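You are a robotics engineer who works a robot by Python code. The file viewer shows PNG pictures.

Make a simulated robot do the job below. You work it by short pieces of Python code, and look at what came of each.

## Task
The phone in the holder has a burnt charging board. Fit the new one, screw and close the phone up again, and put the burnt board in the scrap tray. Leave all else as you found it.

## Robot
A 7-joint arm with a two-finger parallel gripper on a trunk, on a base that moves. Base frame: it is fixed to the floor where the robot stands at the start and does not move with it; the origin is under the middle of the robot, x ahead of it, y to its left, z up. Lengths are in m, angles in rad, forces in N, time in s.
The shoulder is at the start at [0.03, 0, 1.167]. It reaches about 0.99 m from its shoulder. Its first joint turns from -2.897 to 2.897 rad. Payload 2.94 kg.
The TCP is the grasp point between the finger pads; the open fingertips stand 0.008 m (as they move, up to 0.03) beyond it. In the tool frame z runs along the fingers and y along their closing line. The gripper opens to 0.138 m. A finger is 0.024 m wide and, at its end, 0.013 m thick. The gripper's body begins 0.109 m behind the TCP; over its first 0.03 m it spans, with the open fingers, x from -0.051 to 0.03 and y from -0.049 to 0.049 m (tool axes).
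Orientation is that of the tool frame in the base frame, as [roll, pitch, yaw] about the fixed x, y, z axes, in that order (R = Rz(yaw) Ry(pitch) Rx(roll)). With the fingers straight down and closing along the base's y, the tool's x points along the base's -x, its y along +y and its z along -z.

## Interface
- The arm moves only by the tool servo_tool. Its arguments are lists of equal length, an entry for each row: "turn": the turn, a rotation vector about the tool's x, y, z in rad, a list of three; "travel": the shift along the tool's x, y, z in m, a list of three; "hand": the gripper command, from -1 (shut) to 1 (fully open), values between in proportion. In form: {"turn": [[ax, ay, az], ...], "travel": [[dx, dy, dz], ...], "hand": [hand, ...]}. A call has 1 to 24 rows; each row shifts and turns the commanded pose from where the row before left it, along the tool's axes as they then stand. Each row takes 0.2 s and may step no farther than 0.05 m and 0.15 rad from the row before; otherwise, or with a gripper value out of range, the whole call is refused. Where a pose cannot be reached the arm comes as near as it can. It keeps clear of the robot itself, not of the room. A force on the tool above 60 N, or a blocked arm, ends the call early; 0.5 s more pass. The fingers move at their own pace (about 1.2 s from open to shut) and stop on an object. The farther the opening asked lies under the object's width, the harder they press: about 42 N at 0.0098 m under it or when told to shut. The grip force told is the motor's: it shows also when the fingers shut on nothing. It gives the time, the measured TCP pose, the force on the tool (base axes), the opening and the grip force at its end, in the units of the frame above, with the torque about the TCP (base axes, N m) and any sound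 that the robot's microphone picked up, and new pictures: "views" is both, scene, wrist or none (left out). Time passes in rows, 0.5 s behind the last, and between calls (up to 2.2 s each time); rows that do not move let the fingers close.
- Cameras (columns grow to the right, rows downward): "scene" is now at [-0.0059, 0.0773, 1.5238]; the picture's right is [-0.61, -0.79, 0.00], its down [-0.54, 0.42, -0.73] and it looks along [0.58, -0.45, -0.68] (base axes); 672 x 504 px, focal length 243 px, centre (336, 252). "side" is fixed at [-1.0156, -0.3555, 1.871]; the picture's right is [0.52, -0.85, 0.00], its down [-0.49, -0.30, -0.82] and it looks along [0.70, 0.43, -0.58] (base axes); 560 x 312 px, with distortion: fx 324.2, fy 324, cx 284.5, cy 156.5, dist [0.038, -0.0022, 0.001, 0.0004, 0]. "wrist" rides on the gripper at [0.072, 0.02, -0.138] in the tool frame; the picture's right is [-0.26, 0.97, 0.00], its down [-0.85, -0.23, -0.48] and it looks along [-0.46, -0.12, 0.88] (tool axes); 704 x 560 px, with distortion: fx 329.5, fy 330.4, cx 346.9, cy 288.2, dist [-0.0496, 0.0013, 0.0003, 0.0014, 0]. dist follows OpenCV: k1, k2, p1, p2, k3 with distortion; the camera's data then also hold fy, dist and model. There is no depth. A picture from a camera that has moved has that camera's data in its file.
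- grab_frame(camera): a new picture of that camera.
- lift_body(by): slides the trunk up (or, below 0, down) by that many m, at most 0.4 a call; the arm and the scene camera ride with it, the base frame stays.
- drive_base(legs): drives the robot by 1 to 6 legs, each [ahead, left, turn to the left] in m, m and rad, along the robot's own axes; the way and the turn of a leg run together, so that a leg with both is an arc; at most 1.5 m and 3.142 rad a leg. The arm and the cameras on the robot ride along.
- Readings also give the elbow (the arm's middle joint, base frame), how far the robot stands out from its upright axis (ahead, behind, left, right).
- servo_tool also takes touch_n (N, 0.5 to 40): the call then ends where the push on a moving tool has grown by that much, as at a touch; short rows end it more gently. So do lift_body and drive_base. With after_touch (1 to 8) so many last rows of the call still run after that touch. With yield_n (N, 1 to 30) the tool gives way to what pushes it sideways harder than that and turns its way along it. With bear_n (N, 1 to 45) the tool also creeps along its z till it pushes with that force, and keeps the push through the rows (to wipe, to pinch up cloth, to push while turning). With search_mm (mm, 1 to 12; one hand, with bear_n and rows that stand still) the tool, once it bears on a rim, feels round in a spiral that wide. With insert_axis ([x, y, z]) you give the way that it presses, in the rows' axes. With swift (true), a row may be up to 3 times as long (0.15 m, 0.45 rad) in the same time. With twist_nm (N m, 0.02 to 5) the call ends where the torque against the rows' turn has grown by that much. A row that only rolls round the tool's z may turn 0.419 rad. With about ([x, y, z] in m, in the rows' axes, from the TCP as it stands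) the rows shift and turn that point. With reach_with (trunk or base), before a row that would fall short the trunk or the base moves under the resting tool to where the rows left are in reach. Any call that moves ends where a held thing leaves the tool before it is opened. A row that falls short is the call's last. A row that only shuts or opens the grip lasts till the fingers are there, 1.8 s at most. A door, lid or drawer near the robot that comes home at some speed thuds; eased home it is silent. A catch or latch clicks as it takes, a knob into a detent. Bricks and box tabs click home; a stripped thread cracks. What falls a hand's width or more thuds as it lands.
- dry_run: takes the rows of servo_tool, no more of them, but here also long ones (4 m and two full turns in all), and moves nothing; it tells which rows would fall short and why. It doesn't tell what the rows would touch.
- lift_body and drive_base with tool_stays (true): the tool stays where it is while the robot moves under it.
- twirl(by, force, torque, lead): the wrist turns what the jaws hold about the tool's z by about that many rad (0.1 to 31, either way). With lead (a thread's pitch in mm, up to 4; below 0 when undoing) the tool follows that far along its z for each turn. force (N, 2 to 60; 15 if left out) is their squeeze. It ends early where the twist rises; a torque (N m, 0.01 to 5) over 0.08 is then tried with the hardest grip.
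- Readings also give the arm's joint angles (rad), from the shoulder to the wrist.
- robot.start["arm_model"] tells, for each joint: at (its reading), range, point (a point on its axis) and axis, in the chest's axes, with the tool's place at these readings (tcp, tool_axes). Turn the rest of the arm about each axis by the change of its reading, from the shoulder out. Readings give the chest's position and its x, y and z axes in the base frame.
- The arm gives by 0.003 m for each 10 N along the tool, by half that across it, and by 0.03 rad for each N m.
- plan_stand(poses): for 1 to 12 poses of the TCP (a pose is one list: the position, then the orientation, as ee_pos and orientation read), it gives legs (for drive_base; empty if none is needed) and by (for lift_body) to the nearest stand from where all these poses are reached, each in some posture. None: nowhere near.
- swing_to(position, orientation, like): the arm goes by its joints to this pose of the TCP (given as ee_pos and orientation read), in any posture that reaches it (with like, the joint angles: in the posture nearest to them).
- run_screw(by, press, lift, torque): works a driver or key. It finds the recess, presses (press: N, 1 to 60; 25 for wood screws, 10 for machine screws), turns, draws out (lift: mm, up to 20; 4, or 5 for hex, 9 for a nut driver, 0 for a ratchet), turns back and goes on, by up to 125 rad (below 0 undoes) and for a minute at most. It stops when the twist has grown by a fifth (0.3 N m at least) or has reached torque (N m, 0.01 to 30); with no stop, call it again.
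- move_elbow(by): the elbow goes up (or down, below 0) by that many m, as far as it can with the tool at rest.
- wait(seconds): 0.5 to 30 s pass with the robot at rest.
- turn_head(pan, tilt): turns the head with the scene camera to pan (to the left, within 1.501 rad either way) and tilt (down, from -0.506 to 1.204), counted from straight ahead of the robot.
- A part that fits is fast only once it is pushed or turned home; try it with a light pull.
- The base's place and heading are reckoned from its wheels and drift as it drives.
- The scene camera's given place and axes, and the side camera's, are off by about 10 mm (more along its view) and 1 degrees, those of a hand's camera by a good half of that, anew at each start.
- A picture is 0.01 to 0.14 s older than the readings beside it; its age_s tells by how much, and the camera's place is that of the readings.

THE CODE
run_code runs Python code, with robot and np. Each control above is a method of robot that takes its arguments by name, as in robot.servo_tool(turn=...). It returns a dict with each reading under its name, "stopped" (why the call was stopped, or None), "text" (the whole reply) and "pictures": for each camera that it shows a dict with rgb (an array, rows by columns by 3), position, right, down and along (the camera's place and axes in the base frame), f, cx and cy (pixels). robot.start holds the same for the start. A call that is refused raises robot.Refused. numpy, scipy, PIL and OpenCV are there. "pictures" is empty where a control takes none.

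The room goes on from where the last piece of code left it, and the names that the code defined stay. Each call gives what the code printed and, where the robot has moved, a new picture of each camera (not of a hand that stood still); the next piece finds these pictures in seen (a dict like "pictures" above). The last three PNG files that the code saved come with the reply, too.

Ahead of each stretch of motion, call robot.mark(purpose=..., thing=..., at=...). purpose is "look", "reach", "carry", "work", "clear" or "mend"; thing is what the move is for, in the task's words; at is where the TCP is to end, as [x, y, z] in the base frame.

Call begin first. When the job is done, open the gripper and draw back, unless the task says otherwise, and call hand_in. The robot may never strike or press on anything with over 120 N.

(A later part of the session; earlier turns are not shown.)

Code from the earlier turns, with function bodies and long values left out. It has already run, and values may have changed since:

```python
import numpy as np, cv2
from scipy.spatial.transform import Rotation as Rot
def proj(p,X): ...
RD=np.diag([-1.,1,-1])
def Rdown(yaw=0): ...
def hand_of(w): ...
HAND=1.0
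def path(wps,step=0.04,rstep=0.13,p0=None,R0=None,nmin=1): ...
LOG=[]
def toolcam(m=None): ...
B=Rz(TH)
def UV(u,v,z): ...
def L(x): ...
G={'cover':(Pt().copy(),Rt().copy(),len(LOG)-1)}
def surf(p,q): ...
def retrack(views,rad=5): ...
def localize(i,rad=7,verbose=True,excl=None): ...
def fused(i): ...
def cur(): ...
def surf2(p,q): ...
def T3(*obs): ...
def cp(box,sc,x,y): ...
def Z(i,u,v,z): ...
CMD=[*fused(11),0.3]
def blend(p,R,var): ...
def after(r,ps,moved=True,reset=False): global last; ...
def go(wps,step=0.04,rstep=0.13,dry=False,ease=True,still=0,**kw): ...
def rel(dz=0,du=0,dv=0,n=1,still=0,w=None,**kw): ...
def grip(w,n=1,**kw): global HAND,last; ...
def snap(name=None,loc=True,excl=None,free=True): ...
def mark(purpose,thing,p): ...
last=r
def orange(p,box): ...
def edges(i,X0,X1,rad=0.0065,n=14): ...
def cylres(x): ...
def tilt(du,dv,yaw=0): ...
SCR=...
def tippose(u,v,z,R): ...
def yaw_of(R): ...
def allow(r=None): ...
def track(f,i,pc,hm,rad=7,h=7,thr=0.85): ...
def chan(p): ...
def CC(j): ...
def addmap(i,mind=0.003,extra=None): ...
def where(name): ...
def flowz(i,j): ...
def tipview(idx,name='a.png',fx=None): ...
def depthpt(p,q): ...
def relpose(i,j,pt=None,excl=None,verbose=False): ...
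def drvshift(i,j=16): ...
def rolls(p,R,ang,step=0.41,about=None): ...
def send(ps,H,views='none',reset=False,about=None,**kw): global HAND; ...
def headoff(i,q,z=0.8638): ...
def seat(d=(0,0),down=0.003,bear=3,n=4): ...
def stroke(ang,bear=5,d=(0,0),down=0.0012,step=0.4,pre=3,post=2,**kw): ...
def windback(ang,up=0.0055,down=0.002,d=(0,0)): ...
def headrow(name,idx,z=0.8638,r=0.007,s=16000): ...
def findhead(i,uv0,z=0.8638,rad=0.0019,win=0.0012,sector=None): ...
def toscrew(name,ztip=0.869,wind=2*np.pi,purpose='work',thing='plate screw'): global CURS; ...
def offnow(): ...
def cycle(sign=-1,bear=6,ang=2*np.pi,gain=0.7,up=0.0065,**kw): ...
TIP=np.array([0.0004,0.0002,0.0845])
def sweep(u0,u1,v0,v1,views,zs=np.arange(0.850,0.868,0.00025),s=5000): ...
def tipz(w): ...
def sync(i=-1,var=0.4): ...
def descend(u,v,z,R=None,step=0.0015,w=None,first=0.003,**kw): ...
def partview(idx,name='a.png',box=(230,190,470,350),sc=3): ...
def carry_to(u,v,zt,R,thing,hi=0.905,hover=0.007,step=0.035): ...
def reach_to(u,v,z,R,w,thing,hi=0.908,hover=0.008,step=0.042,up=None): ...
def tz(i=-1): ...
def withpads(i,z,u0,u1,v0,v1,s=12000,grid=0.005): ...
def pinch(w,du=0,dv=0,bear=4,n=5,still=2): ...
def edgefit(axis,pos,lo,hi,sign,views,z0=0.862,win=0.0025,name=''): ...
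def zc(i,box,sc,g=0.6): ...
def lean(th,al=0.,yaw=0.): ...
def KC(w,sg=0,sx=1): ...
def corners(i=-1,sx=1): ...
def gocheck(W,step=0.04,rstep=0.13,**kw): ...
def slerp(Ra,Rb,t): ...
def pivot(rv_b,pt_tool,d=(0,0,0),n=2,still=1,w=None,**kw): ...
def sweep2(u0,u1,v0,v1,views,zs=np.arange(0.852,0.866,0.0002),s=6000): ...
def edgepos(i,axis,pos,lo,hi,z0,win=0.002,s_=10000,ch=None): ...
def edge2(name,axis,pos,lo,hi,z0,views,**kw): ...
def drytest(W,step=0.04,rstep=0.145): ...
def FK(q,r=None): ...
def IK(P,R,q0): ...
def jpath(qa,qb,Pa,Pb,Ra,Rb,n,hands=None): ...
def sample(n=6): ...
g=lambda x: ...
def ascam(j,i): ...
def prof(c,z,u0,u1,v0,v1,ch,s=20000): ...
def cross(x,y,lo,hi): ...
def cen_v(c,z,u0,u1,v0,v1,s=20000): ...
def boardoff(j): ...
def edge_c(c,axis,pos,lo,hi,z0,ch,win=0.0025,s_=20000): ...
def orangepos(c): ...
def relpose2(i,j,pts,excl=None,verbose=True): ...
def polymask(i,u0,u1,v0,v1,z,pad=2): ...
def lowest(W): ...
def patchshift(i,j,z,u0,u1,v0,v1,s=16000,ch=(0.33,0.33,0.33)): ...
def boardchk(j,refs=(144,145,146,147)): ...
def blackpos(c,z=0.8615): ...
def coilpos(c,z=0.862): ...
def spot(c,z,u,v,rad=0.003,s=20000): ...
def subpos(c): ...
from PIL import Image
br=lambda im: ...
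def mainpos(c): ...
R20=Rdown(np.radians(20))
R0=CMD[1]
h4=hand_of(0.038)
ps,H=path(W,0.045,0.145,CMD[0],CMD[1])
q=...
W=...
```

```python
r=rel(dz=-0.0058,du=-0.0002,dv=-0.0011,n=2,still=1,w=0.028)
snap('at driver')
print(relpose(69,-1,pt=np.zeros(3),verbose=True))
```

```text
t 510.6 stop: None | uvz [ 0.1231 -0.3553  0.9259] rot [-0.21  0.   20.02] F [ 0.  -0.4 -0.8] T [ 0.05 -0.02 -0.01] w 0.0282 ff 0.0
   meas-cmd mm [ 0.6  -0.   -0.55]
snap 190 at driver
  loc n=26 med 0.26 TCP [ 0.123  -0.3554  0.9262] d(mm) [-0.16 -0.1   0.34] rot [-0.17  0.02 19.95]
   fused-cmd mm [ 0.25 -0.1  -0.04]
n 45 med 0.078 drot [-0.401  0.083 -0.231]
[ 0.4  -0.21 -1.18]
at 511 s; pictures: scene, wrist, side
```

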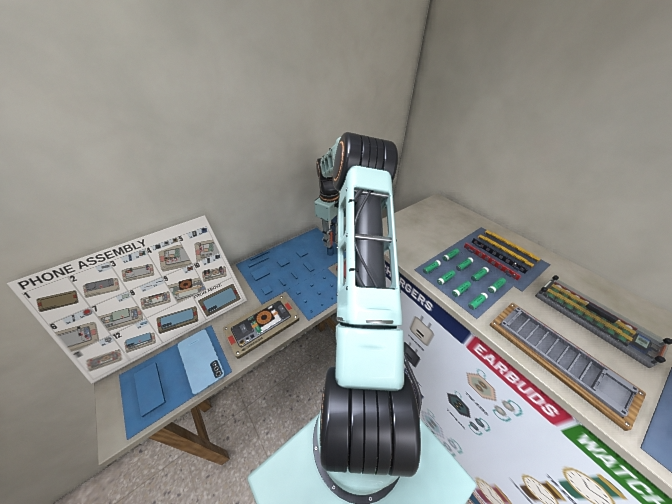

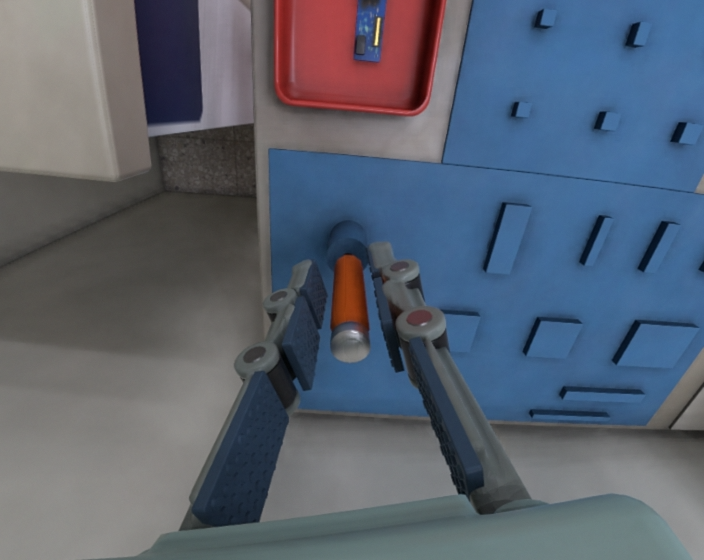

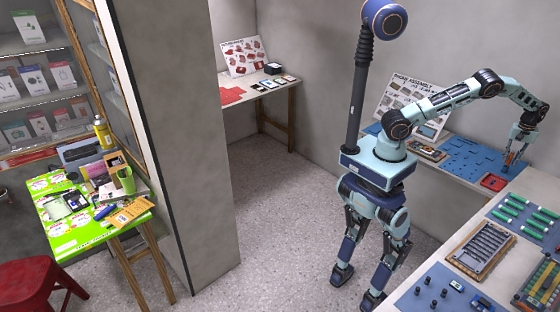

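```python
r=grip(0.0,1)
snap('driver gripped 2');iD=len(LOG)-1
print(relpose(68,-1,pt=np.zeros(3),verbose=True))
G['driver3']=(*fused(-1),iD)
if abs(r['width']-0.0163)<0.001:
    mark('carry','screwdriver',UV(0.0304,-0.0581,0.955))
    c0=L(CMD[0]);R0=CMD[1]
    r=go([(UV(c0[0],c0[1],c0[2]+0.006),R0),(UV(c0[0],c0[1],0.974),R0,None,0.022)],ease=False)
    snap('driver lifted 2')
    Image.fromarray(np.hstack([zc(i,(310,210,390,380),4) for i in (16,67,iD,-1)])).save('a.png')
    tipview([16,17,66,67,-1],'b.png')
```

```text
t 511.4 stop: None | uvz [ 0.1245 -0.355   0.9272] rot [-0.21  0.   20.02] F [0.3 0.7 0.1] T [ 0.02 -0.02  0.  ] w 0.0161 ff 41.7
   > mean force: [0.16, 0.09, -0.03]
snap 191 driver gripped 2
  loc n=28 med 0.28 TCP [ 0.1237 -0.355   0.927 ] d(mm) [-0.81  0.02 -0.2 ] rot [-0.23  0.04 20.  ]
   fused-cmd mm [0.97 0.33 0.72]
n 52 med 0.074 drot [-0.457  0.022 -0.229]
[ 0.86  0.4  -0.65]
t 512.6 stop: None | uvz [ 0.1236 -0.3557  0.9738] rot [-0.21  0.11 20.02] F [ 0.9  0.5 -0.5] T [-0.01  0.01 -0.01] w 0.0161 ff 42.1
   meas-cmd mm [ 0.94 -0.36 -0.2 ]
snap 192 driver lifted 2
  loc n=29 med 0.14 TCP [ 0.1241 -0.3561  0.9739] d(mm) [ 0.46 -0.42  0.13] rot [-0.2   0.02 19.93]
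   fused-cmd mm [ 1.14 -0.68 -0.01]
at 513 s; pictures: scene, wrist, side, a.png, b.png
```

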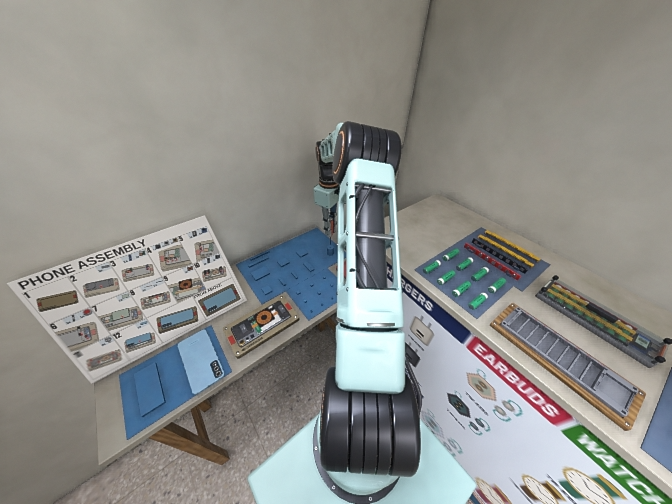

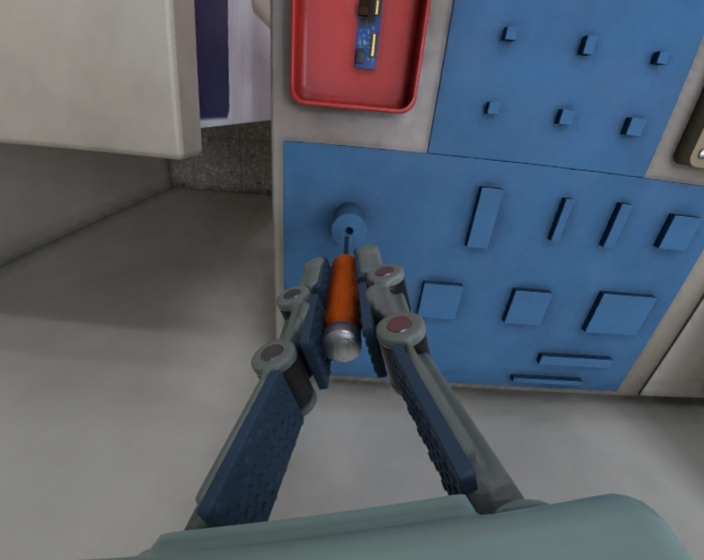

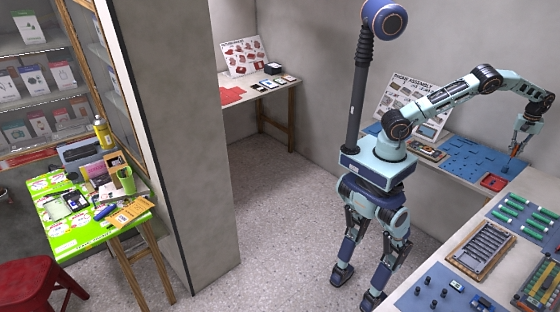

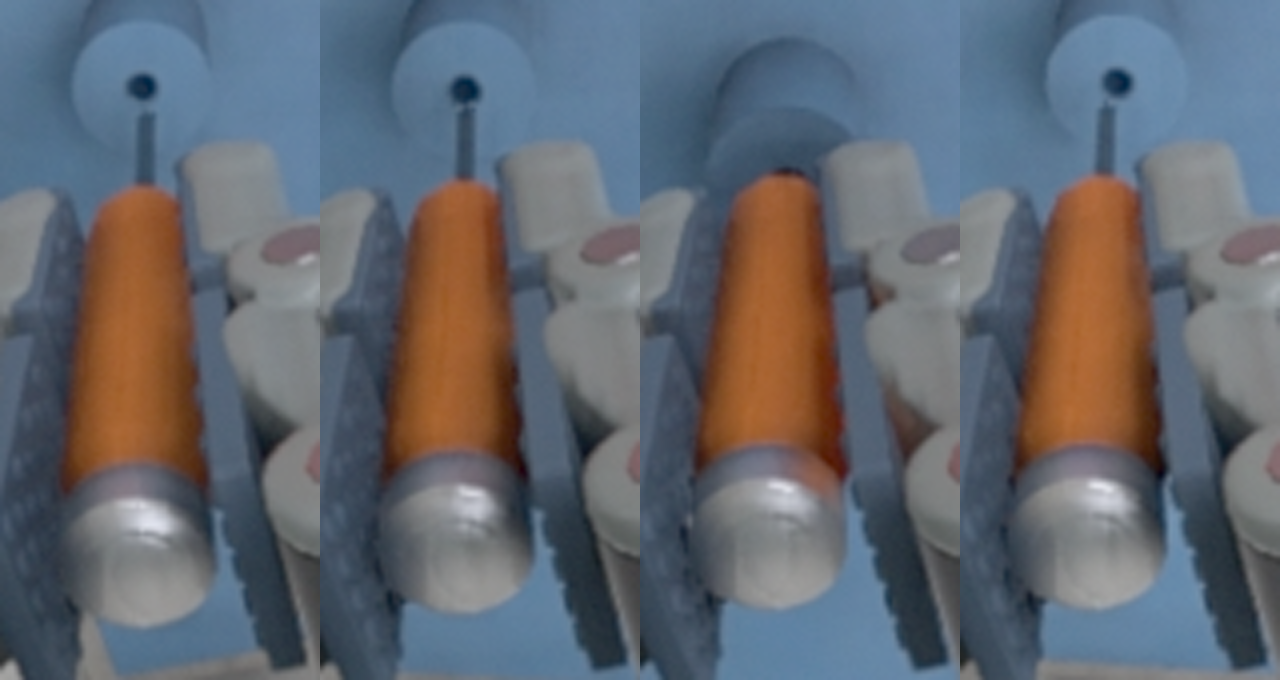

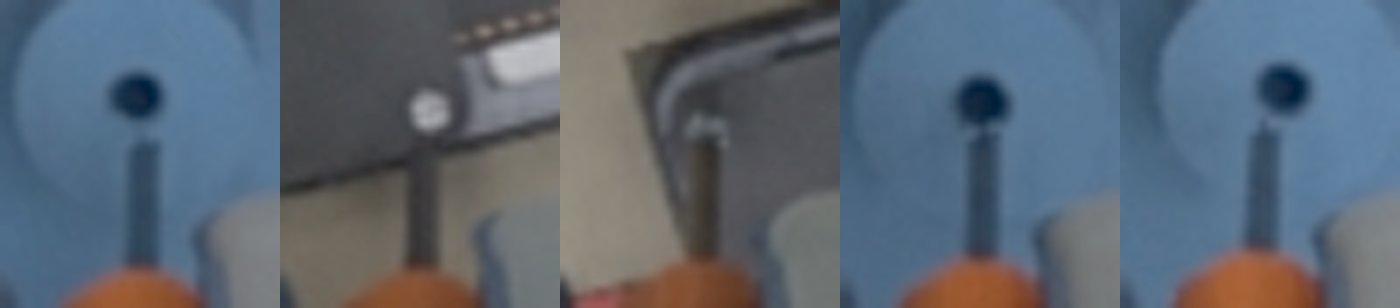

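```python
from scipy.ndimage import map_coordinates as mc
def shaft(i,rows=(240,243,246,249,252)):
    g=LOG[i]['rgb'].astype('f4')[...,2];out=[]
    for y in rows:
        p=g[y-1:y+2,336:357].mean(0);bg=np.linspace(p[:4].mean(),p[-4:].mean(),len(p));w=np.clip(bg-p-4,0,None);out.append(336+(w@np.arange(len(p)))/w.sum())
    return np.array(out)
def endrow(i):
    xs=shaft(i);k=np.polyfit((240,243,246,249,252),xs,1);ys=np.arange(232,246,0.1);g=LOG[i]['rgb'].astype('f4').mean(2)
    p=np.mean([mc(g,[ys,np.polyval(k,ys)+d],order=3) for d in (-1,0,1)],0);d=-np.gradient(p);m=(ys>235);kk=np.argmax(d*m);w=np.clip(d-0.5*d[kk],0,None)*(np.abs(ys-ys[kk])<2)
    y=(w@ys)/w.sum();return np.array([np.polyval(k,y),y])
def orange(i):
    a=LOG[i]['rgb'].astype('f4');o=a[...,0]-a[...,2];ys=np.arange(248,262,0.1);x=shaft(i)[-1]
    p=np.mean([mc(o,[ys,np.full_like(ys,x+d)],order=3) for d in (-1,0,1)],0);d=np.gradient(p);w=np.clip(d-0.5*d.max(),0,None);return (w@ys)/w.sum()
for i in (16,67,192):
    print(i,shaft(i).round(2),endrow(i).round(2),round(orange(i),2))
def capshift(i,j):
    A_=cv2.resize(LOG[i]['rgb'][330:366,326:364],None,fx=8,fy=8,interpolation=cv2.INTER_CUBIC);B_=cv2.resize(LOG[j]['rgb'][324:372,320:370],None,fx=8,fy=8,interpolation=cv2.INTER_CUBIC)
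    r=cv2.matchTemplate(B_,A_,cv2.TM_CCOEFF_NORMED);y,x=np.unravel_index(r.argmax(),r.shape);return x/8-6,y/8-6,r.max()
print(capshift(67,192),capshift(67,16))
tc=toolcam()
for P in [TIP,TIP+[0.001,0,0],TIP+[0,0.001,0],TIP+[0,0,0.001],[0,0,-0.037],[0.001,0,-0.037],[0,0.001,-0.037],[0,0,-0.036]]:
    print(np.round(P,4),proj(tc,[P]).round(2))
```

```text
16 [346.02 345.91 345.87 346.16 346.41] [345.8  237.95] 256.2
67 [345.87 345.84 345.79 346.06 346.3 ] [345.65 237.09] 254.83
192 [346.08 345.88 345.92 346.12 345.98] [345.98 236.31] 253.69
(np.float64(-1.75), np.float64(-1.5), np.float32(0.9721069)) (np.float64(-0.125), np.float64(3.5), np.float32(0.94144857))
[0.0004 0.0002 0.0845] [[346.21 236.07]]
[0.0014 0.0002 0.0845] [[345.83 234.76]]
[0.0004 0.0012 0.0845] [[347.58 235.71]]
[0.0004 0.0002 0.0855] [[346.22 235.59]]
[ 0.     0.    -0.037] [[344.16 344.92]]
[ 0.001  0.    -0.037] [[343.44 342.89]]
[ 0.     0.001 -0.037] [[346.69 344.37]]
[ 0.     0.    -0.036] [[344.19 343.29]]
at 513 s; pictures: none, as the robot has not moved
```

```python
TIP[:]=[0.0011,0.0005,0.0839]
r=robot.grab_frame(camera='wrist');print([k for k in r.keys()]); print(r['text'][:300])
r=robot.wait(seconds=0.5);print(r['text'])
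R0=CMD[1];c0=L(CMD[0])
R180=Rdown(np.radians(179.5))
def yawpath(Pa,Pb,ya,yb,n): return [(Pa+(Pb-Pa)*(k+1)/n,Rdown(ya+(yb-ya)*(k+1)/n)) for k in range(n)]
Pb=tippose(*SCR['sub_far'],0.8745,R180);Pc=tippose(*SCR['sub_far'],0.8695,R180)
W=yawpath(CMD[0],Pb,np.radians(20),np.radians(179.5),20)+[((Pb+Pc)/2,R180),(Pc,R180)]
print(drytest(W,0.045,0.149))
```

```text
['stopped', 'text', 'taken', 'pictures']
taken
clock: 513.1
ee_pos: [0.6734, -0.6149, 0.9743]
orientation: [-3.138, 0.0, -3.089]
wrist_force: [-0.1, -0.2, -0.8]
mean force: [-0.45, 0.33, -0.53]
torque: [0.05, 0.01, -0.01]
width: 0.0161
finger_force: 42.0
joint angles: [0.716, 0.904, 0.279, 1.14, -0.246, 1.126, -0.784]
elbow: [0.4337, -0.3876, 1.3676]
trunk travel left (down, up): [-0.39, 0.064]
robot x, y, heading: [0.2381, -0.1254, -0.299]
stands out: [0.615, 0.283, 0.283, 0.393]
chest position: [0.2372, -0.1256, 1.1689]
chest axes: [[0.9555, -0.2951, 0.0], [0.2951, 0.9555, 0.0], [0.0, 0.0, 1.0]]
head pan, tilt: [-0.661, 0.749]
(22, 'every row is in reach')
at 513 s; pictures: scene, wrist, side
```

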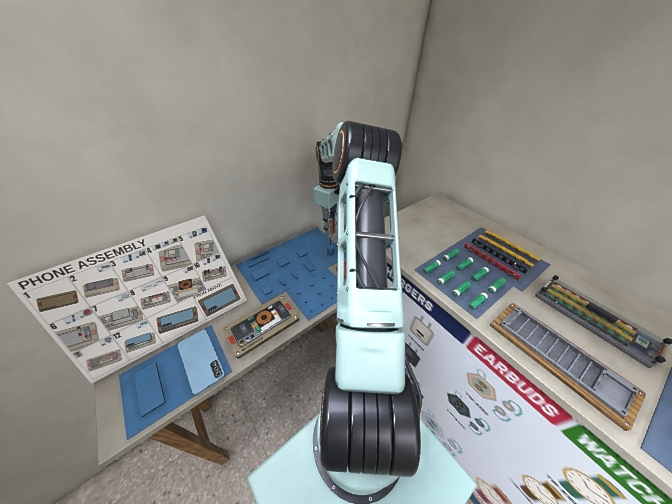

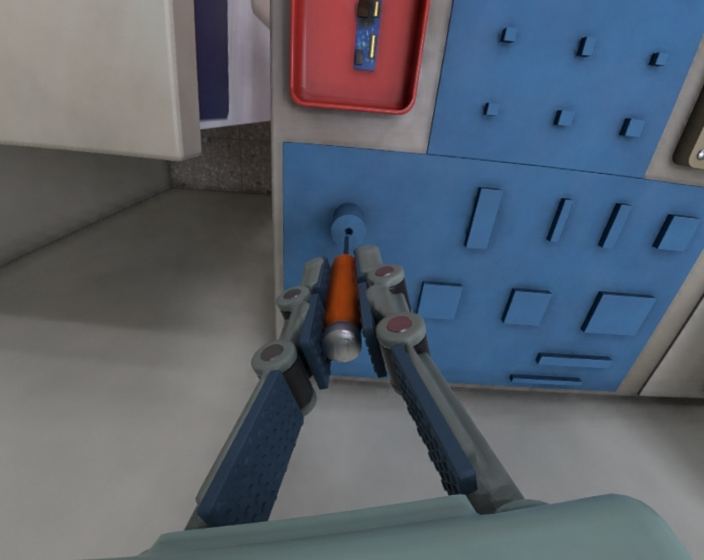

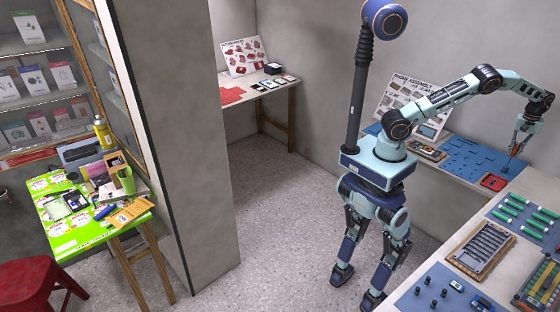

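```python
CURS='sub_far'
mark('carry','screwdriver',Pc)
ps=W+[W[-1]]
r=send(ps,[HAND]*len(ps))
print(last['joint angles'])
t=where('over sub_far');ih=len(LOG)-1
hd=findhead(ih,SCR[CURS],z=0.8650);dh=hd-t[:2];print('head',hd,'dh mm',dh*1000)
Image.fromarray(np.vstack([headrow(CURS,[32,35,-1],z=0.8650)])).save('a.png');tipview([32,35,36,-1],'b.png')
```

```text
t 517.9 stop: None | uvz [ 0.0288 -0.0571  0.9547] rot [ -0.03  -0.06 179.47] F [ 0.7  0.9 -0.2] T [ 0.    0.   -0.04] w 0.0161 ff 41.5
   meas-cmd mm [-0.55  0.51  1.3 ]
[0.843, 0.684, 0.951, 1.995, -0.747, 0.859, -2.606]
snap 193 over sub_far
  loc n=33 med 0.26 TCP [ 0.0297 -0.0584  0.9548] d(mm) [ 0.93 -1.3   0.06] rot [  0.03  -0.02 179.42]
   fused-cmd mm [ 0.6  -0.99  0.86]
   tip [ 0.0308 -0.0589  0.8709] off mm [ 0.35 -0.83]
head [ 0.0307 -0.0583] dh mm [-0.0433  0.6724]
at 518 s; pictures: scene, wrist, side, a.png, b.png
```

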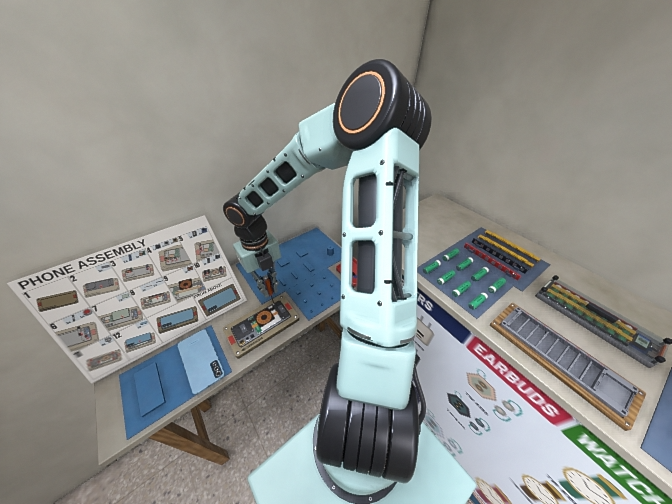

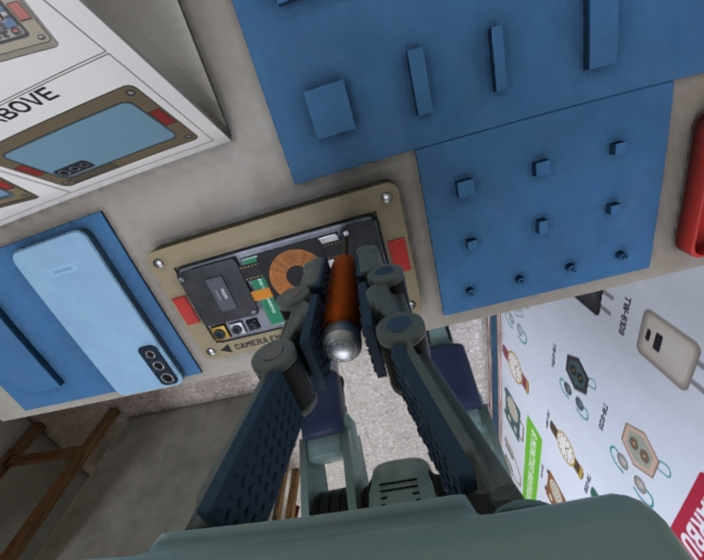

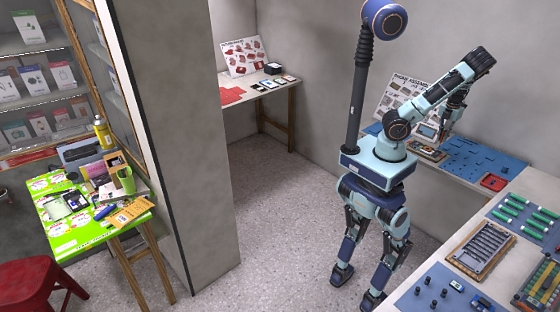

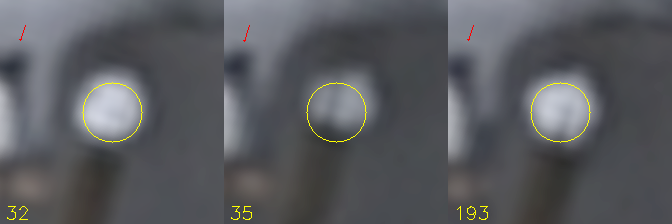

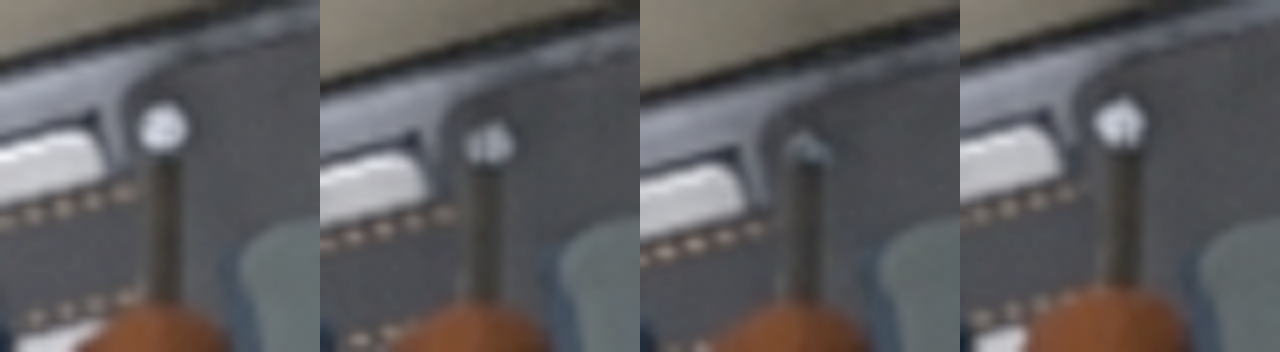

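```python
mark('work','SUB plate screw (far)',tippose(*SCR[CURS],0.8638,CMD[1]))
r=rel(dz=-0.0034,du=dh[0]*0.8,dv=dh[1]*0.8,n=2,still=1)
snap('aim');o=offnow();tipview([35,193,-1],'b.png')
```

```text
t 518.5 stop: None | uvz [ 0.0298 -0.0581  0.9508] rot [ -0.03   0.   179.47] F [ 0.2 -0.  -0.6] T [ 0.01  0.02 -0.01] w 0.0161 ff 41.8
   meas-cmd mm [ 0.75 -1.26  0.3 ]
snap 194 aim
  loc n=33 med 0.23 TCP [ 0.0296 -0.0583  0.9512] d(mm) [-0.22 -0.13  0.44] rot [  0.01   0.   179.38]
   fused-cmd mm [ 0.31 -1.02  0.66]
   ==> tip-head mm, z [ -0.02  -0.49 867.35]
at 519 s; pictures: scene, wrist, side, b.png
```

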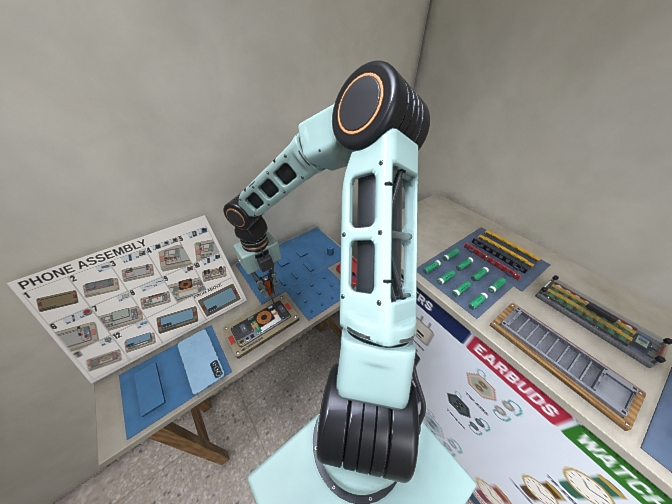

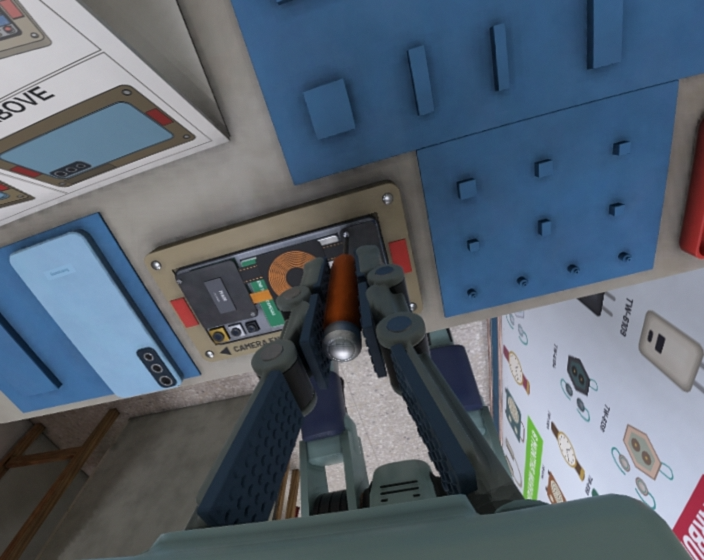

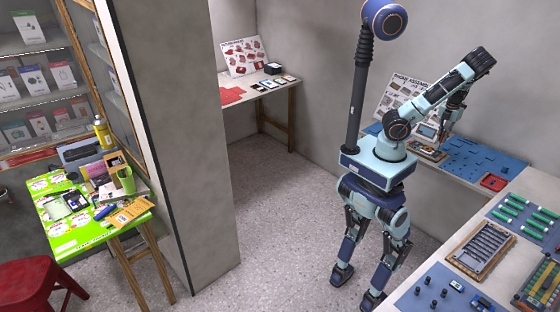

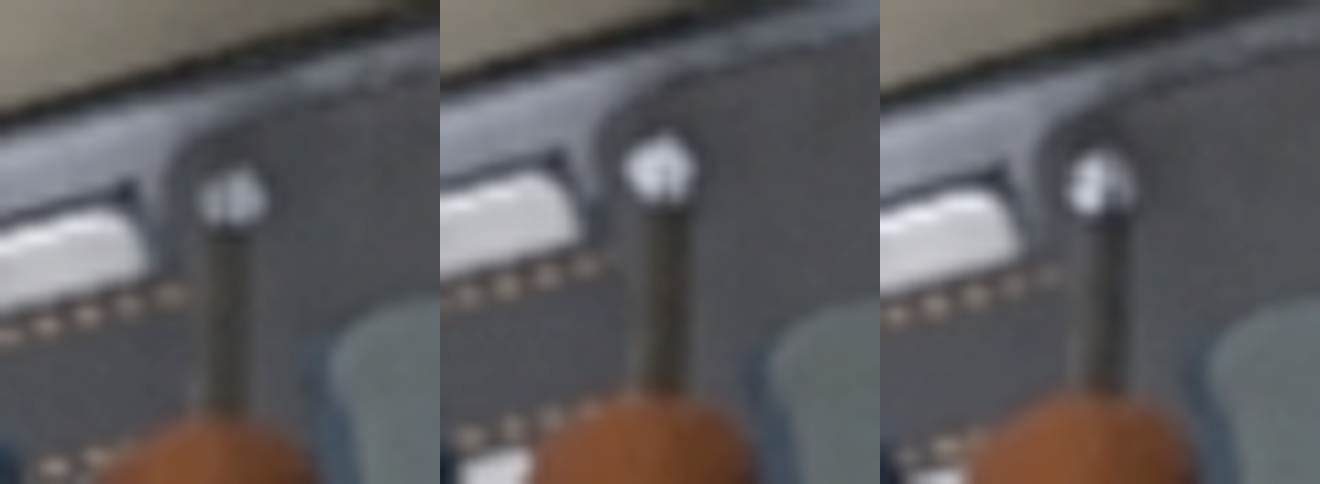

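```python
r=seat(d=(0,0.0005),down=0.002,bear=3,n=3)
snap('seated');o=offnow();tipview([36,194,-1],'b.png');print(r['text'][-300:])
```

```text
t 519.7 stop: None | uvz [ 0.029  -0.0578  0.9483] rot [  0.03   0.   179.47] F [ 0.2 -0.   2.8] T [-0.01  0.04  0.03] w 0.0161 ff 41.8
   > mean force: [-0.27, 0.02, 4.07]
snap 195 seated
  loc n=31 med 0.20 TCP [ 0.0297 -0.058   0.9488] d(mm) [ 0.68 -0.14  0.46] rot [  0.08   0.03 179.36]
   fused-cmd mm [ 0.39 -1.26  0.17]
   ==> tip-head mm, z [  0.14  -0.32 864.87]
3, -0.698]
trunk travel left (down, up): [-0.39, 0.064]
robot x, y, heading: [0.2381, -0.1254, -0.299]
stands out: [0.564, 0.283, 0.283, 0.283]
chest position: [0.237, -0.1256, 1.1687]
chest axes: [[0.9555, -0.2951, 0.0002], [0.2951, 0.9555, 0.0], [-0.0002, 0.0, 1.0]]
head pan, tilt: [-0.661, 0.749]
at 520 s; pictures: scene, wrist, side, b.png
```

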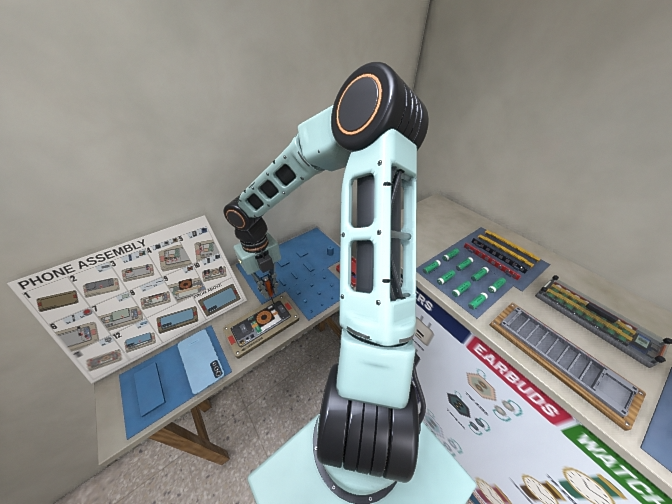

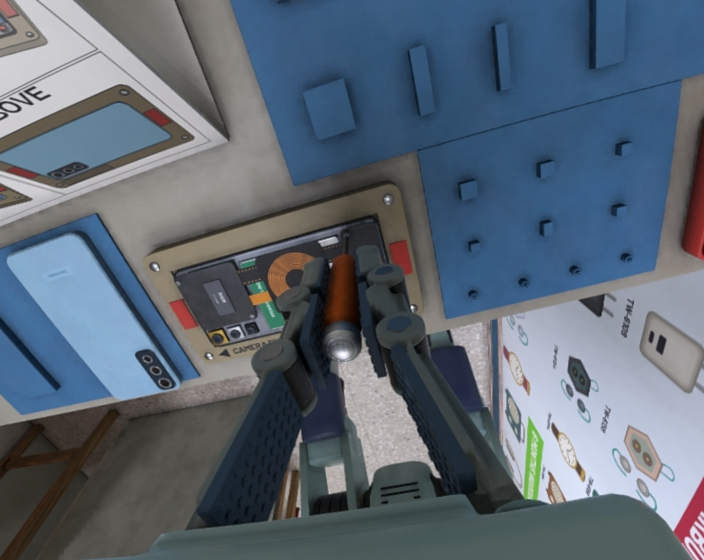

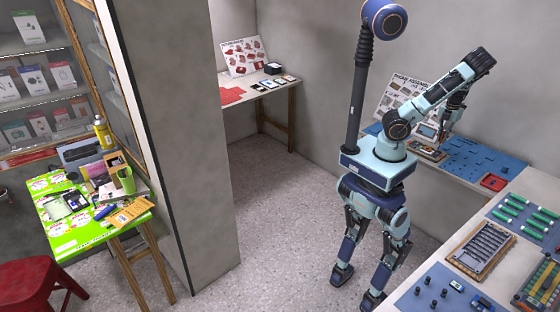

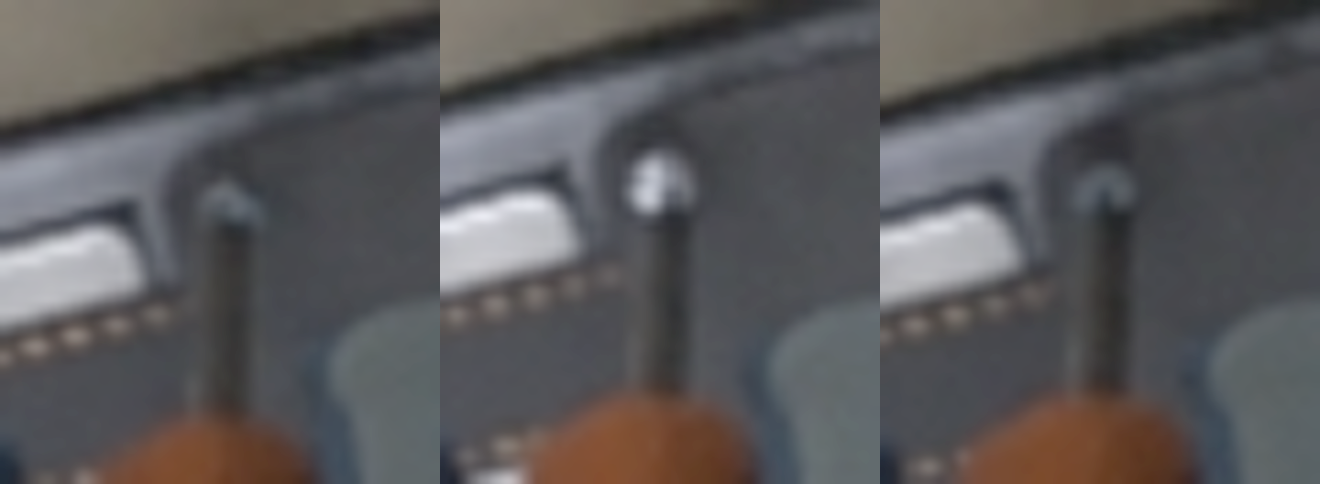

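```python
r=stroke(2*np.pi,bear=6,d=(-0.0001,0.0002),down=0.0003,pre=1,post=2,twist_nm=0.06)
print(r['text'][:200]); print(r['joint angles'])
snap('stroke end');o=offnow();tipview([36,195,-1],'b.png')
```

```text
t 524.0 stop: None | uvz [ 0.0286 -0.0579  0.9479] rot [  0.09   0.29 179.65] F [0.2 0.5 5.8] T [-0.03 -0.07 -0.01] w 0.0161 ff 41.6
   > mean force: [-0.82, -0.5, 5.49]
clock: 524.0
ee_pos: [0.6701, -0.3028, 0.9479]
orientation: [3.14, -0.005, -0.303]
wrist_force: [0.3, 0.4, 5.8]
mean force: [-0.82, -0.5, 5.49]
torque: [-0.05, -0.06, -0.01]
width: 0.0161
finger_force
[-0.405, 0.552, -0.606, 2.004, 0.469, 0.719, 2.655]
snap 196 stroke end
  loc n=29 med 0.19 TCP [ 0.0293 -0.0579  0.9484] d(mm) [ 0.76 -0.06  0.55] rot [  0.12   0.33 179.56]
   fused-cmd mm [ 0.16 -1.39  0.16]
   ==> tip-head mm, z [  0.24  -0.29 864.54]
at 524 s; pictures: scene, wrist, side, b.png
```

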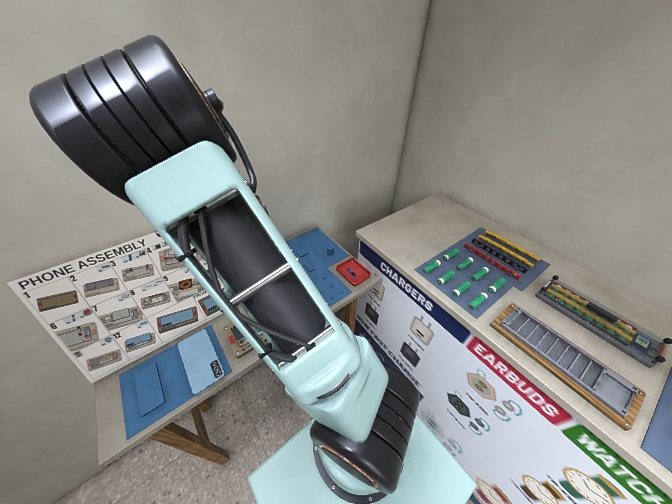

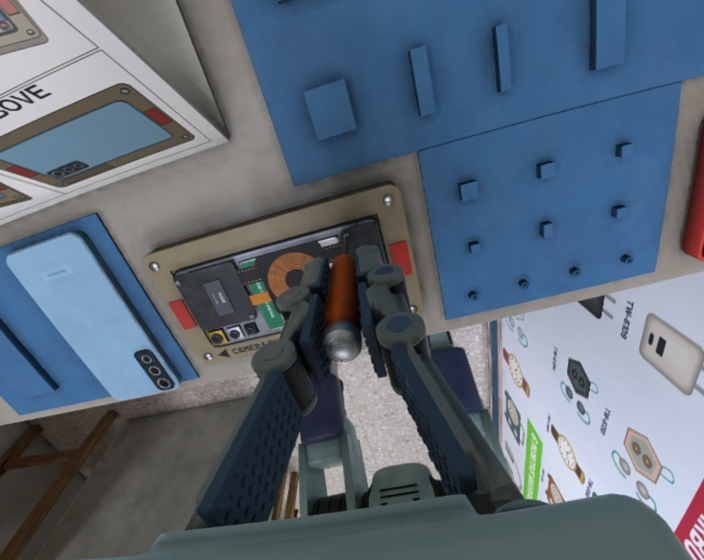

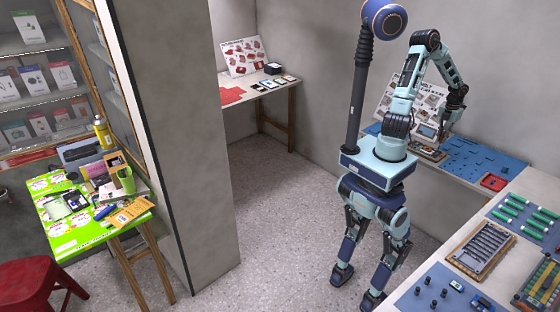

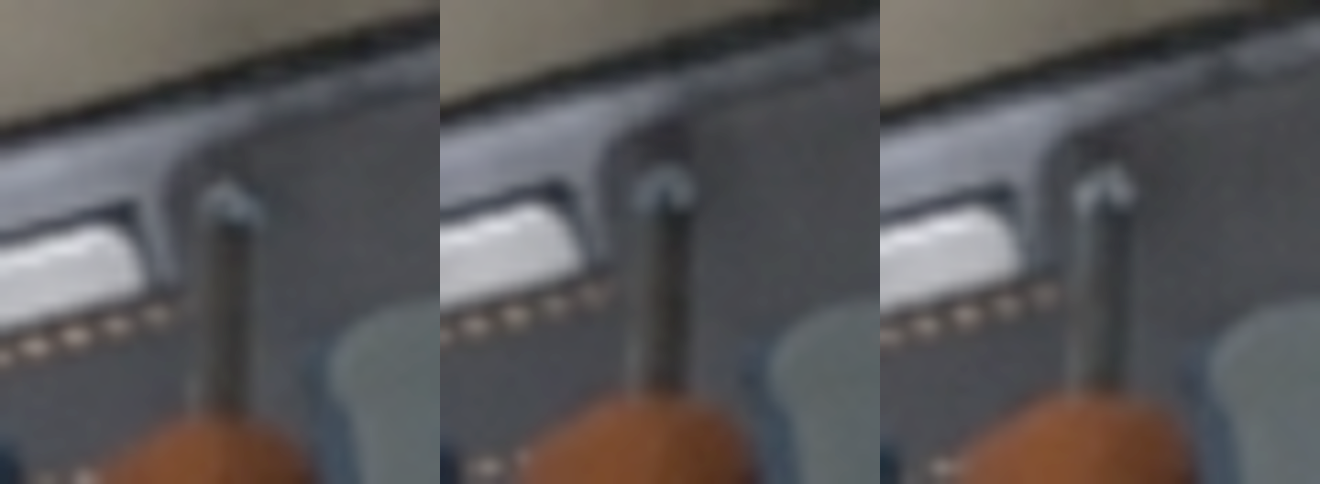

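```python
dh=dh+np.array([0.00012,-0.0002])
r,o=cycle(+1,bear=6,twist_nm=0.04)
print(r['text'][:100]);tipview([196,-2,-1],'b.png')
```

```text
t 528.1 stop: None | uvz [ 0.0285 -0.0576  0.9493] rot [ -0.15   0.17 179.36] F [0.  0.3 0.3] T [ 0.01 -0.02  0.  ] w 0.0161 ff 42.0
   meas-cmd mm [-0.69 -1.05 -3.49]
snap 197 wound back
  loc n=31 med 0.25 TCP [ 0.0288 -0.0576  0.9507] d(mm) [0.35 0.   1.37] rot [ -0.16   0.22 179.41]
   fused-cmd mm [-0.15 -0.75 -1.13]
   ==> tip-head mm, z [ -0.56   0.63 866.81]
t 532.8 stop: None | uvz [ 0.0305 -0.0579  0.9474] rot [ -0.15  -0.06 179.53] F [0.1 0.  7.2] T [ 0.    0.03 -0.04] w 0.0161 ff 42.0
   > mean force: [-0.83, -0.63, 5.59]
snap 198 stroke end
  loc n=29 med 0.19 TCP [ 0.03   -0.0578  0.9482] d(mm) [-0.47  0.15  0.78] rot [ -0.04  -0.06 179.54]
   fused-cmd mm [ 0.63 -0.5  -1.63]
   ==> tip-head mm, z [  0.22   0.35 864.26]
clock: 532.8
ee_pos: [0.6719, -0.3034, 0.9474]
orientation: [-3.139, 0.001, -0.305]
wrist_force: [0.
at 533 s; pictures: scene, wrist, side, b.png
```

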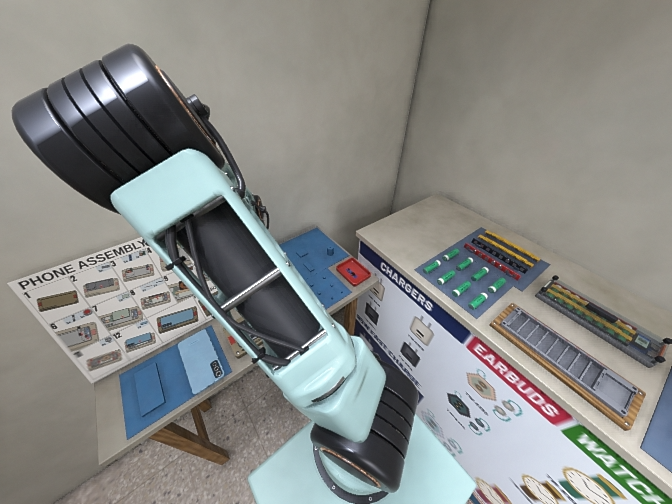

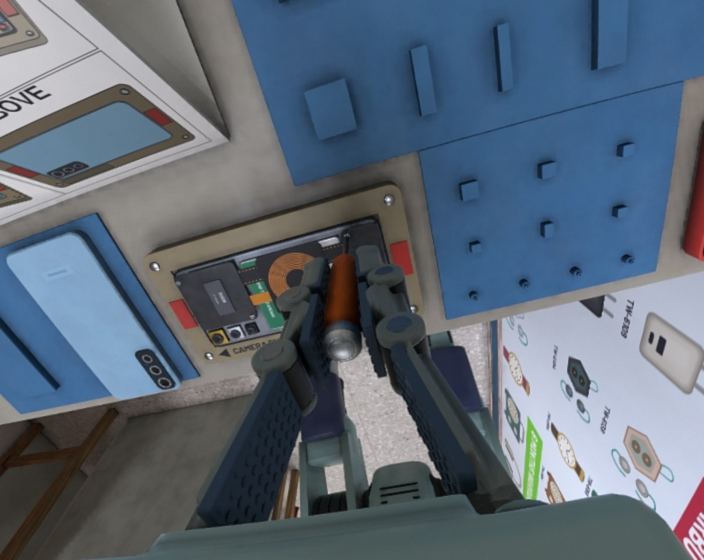

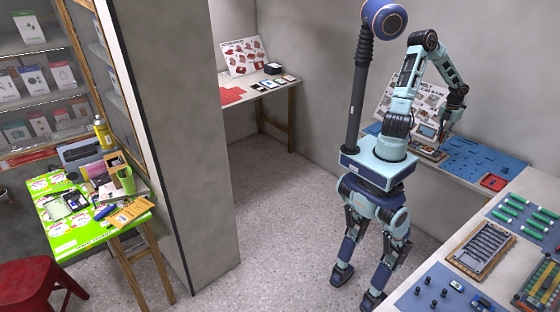

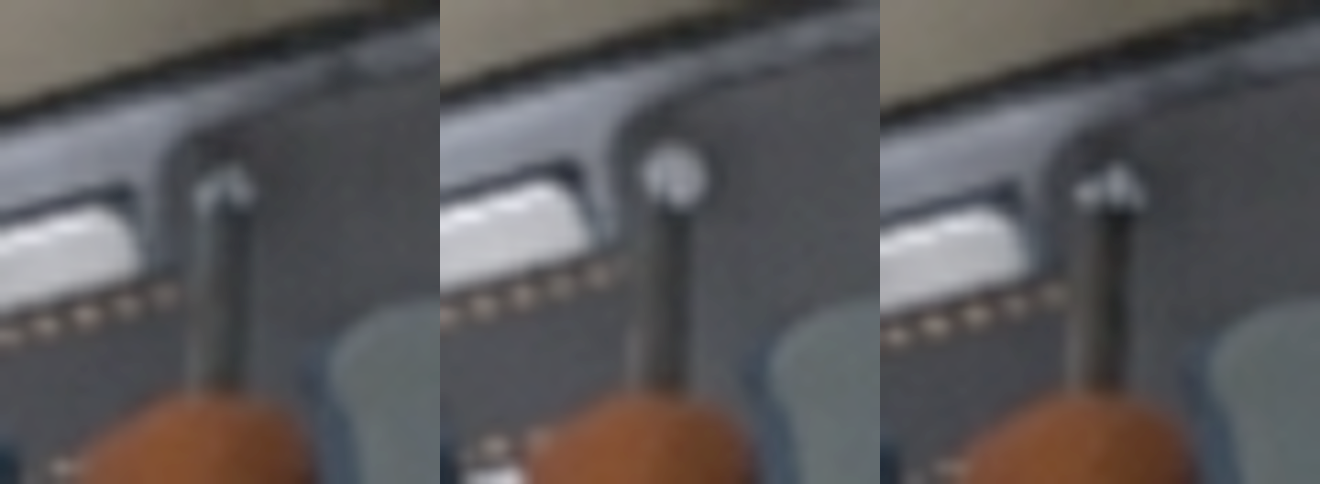

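```python
dh=dh-np.array([0.0,-0.0001])
r,o=cycle(+1,bear=6,twist_nm=0.03)
print(r['text'][:100]);tipview([198,-2,-1],'b.png')
```

```text
t 537.1 stop: None | uvz [ 0.0283 -0.0555  0.9481] rot [ -0.26   0.06 179.47] F [ 0.2 -0.6 -1.2] T [-0.02  0.02 -0.03] w 0.0161 ff 41.3
   meas-cmd mm [-1.12  1.81 -6.21]
snap 199 wound back
  loc n=31 med 0.20 TCP [ 0.0294 -0.0563  0.9497] d(mm) [ 1.15 -0.86  1.59] rot [ -0.21   0.09 179.41]
   fused-cmd mm [ 0.32  0.48 -3.02]
   ==> tip-head mm, z [ -0.18   1.79 865.94]
t 541.7 stop: None | uvz [ 0.0286 -0.0585  0.9475] rot [  0.09   0.4  179.47] F [ 0.3 -0.   7.6] T [ 0.02 -0.01  0.02] w 0.0161 ff 42.1
   > mean force: [0.21, -0.73, 6.39]
snap 200 stroke end
  loc n=30 med 0.20 TCP [ 0.0297 -0.0578  0.9478] d(mm) [1.11 0.72 0.35] rot [  0.07   0.37 179.5 ]
   fused-cmd mm [ 0.46 -0.29 -2.86]
   ==> tip-head mm, z [  0.55   0.06 863.99]
clock: 541.7
ee_pos: [0.6699, -0.3034, 0.9475]
orientation: [3.14, -0.007, -0.306]
wrist_force: [0.3
at 542 s; pictures: scene, wrist, side, b.png
```

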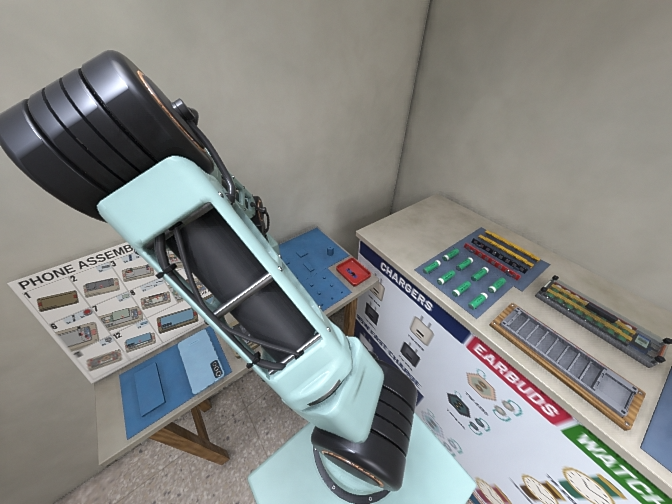

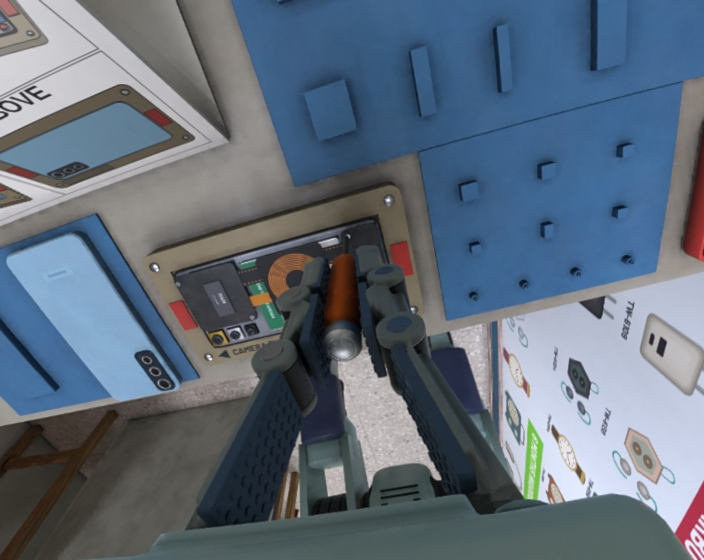

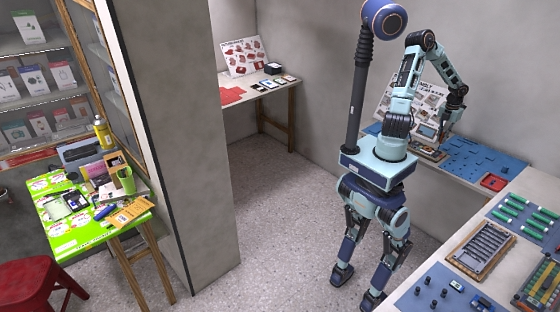

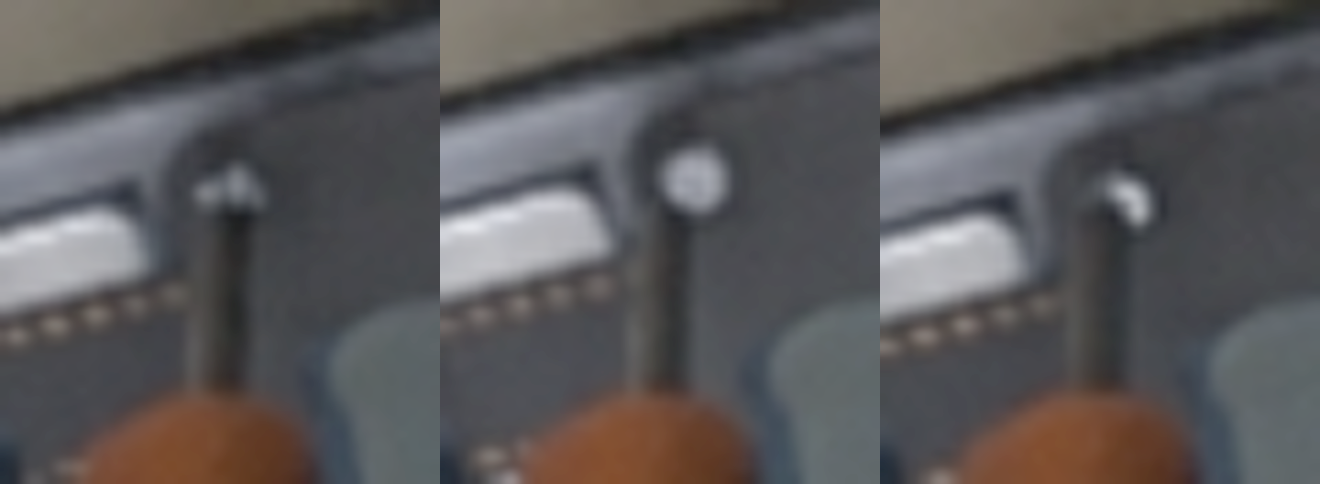

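```python
r=windback(-2*np.pi,up=0.007,d=(0,-0.0006))
snap('wound back');o=offnow();tipview([199,200,-1],'b.png')
print(findhead(-1,SCR[CURS],z=0.8641),L(fused(-1)[0]+fused(-1)[1]@TIP))
print(shaft(193),shaft(-1),orange(193),orange(-1),capshift(193,len(LOG)-1))
```

```text
t 545.8 stop: None | uvz [ 0.0285 -0.057   0.9506] rot [ -0.09   0.   179.42] F [-1.3 -0.2  0.4] T [ 0.01 -0.01  0.02] w 0.0161 ff 42.3
   meas-cmd mm [-0.68  1.05 -5.1 ]
snap 201 wound back
  loc n=31 med 0.24 TCP [ 0.0291 -0.0576  0.9506] d(mm) [ 0.6  -0.6  -0.05] rot [ -0.1    0.05 179.5 ]
   fused-cmd mm [ 0.09  0.2  -3.9 ]
   ==> tip-head mm, z [ -0.5    0.4  866.61]
[ 0.0308 -0.0582] [ 0.0303 -0.058   0.8667]
[344.4423 346.1063 346.3143 346.2966 346.084 ] [344.8563 346.1662 346.5218 346.3428 346.2117] 253.71326288328422 253.4790513537971 (np.float64(0.375), np.float64(-0.625), np.float32(0.98884135))
at 546 s; pictures: scene, wrist, side, b.png
```

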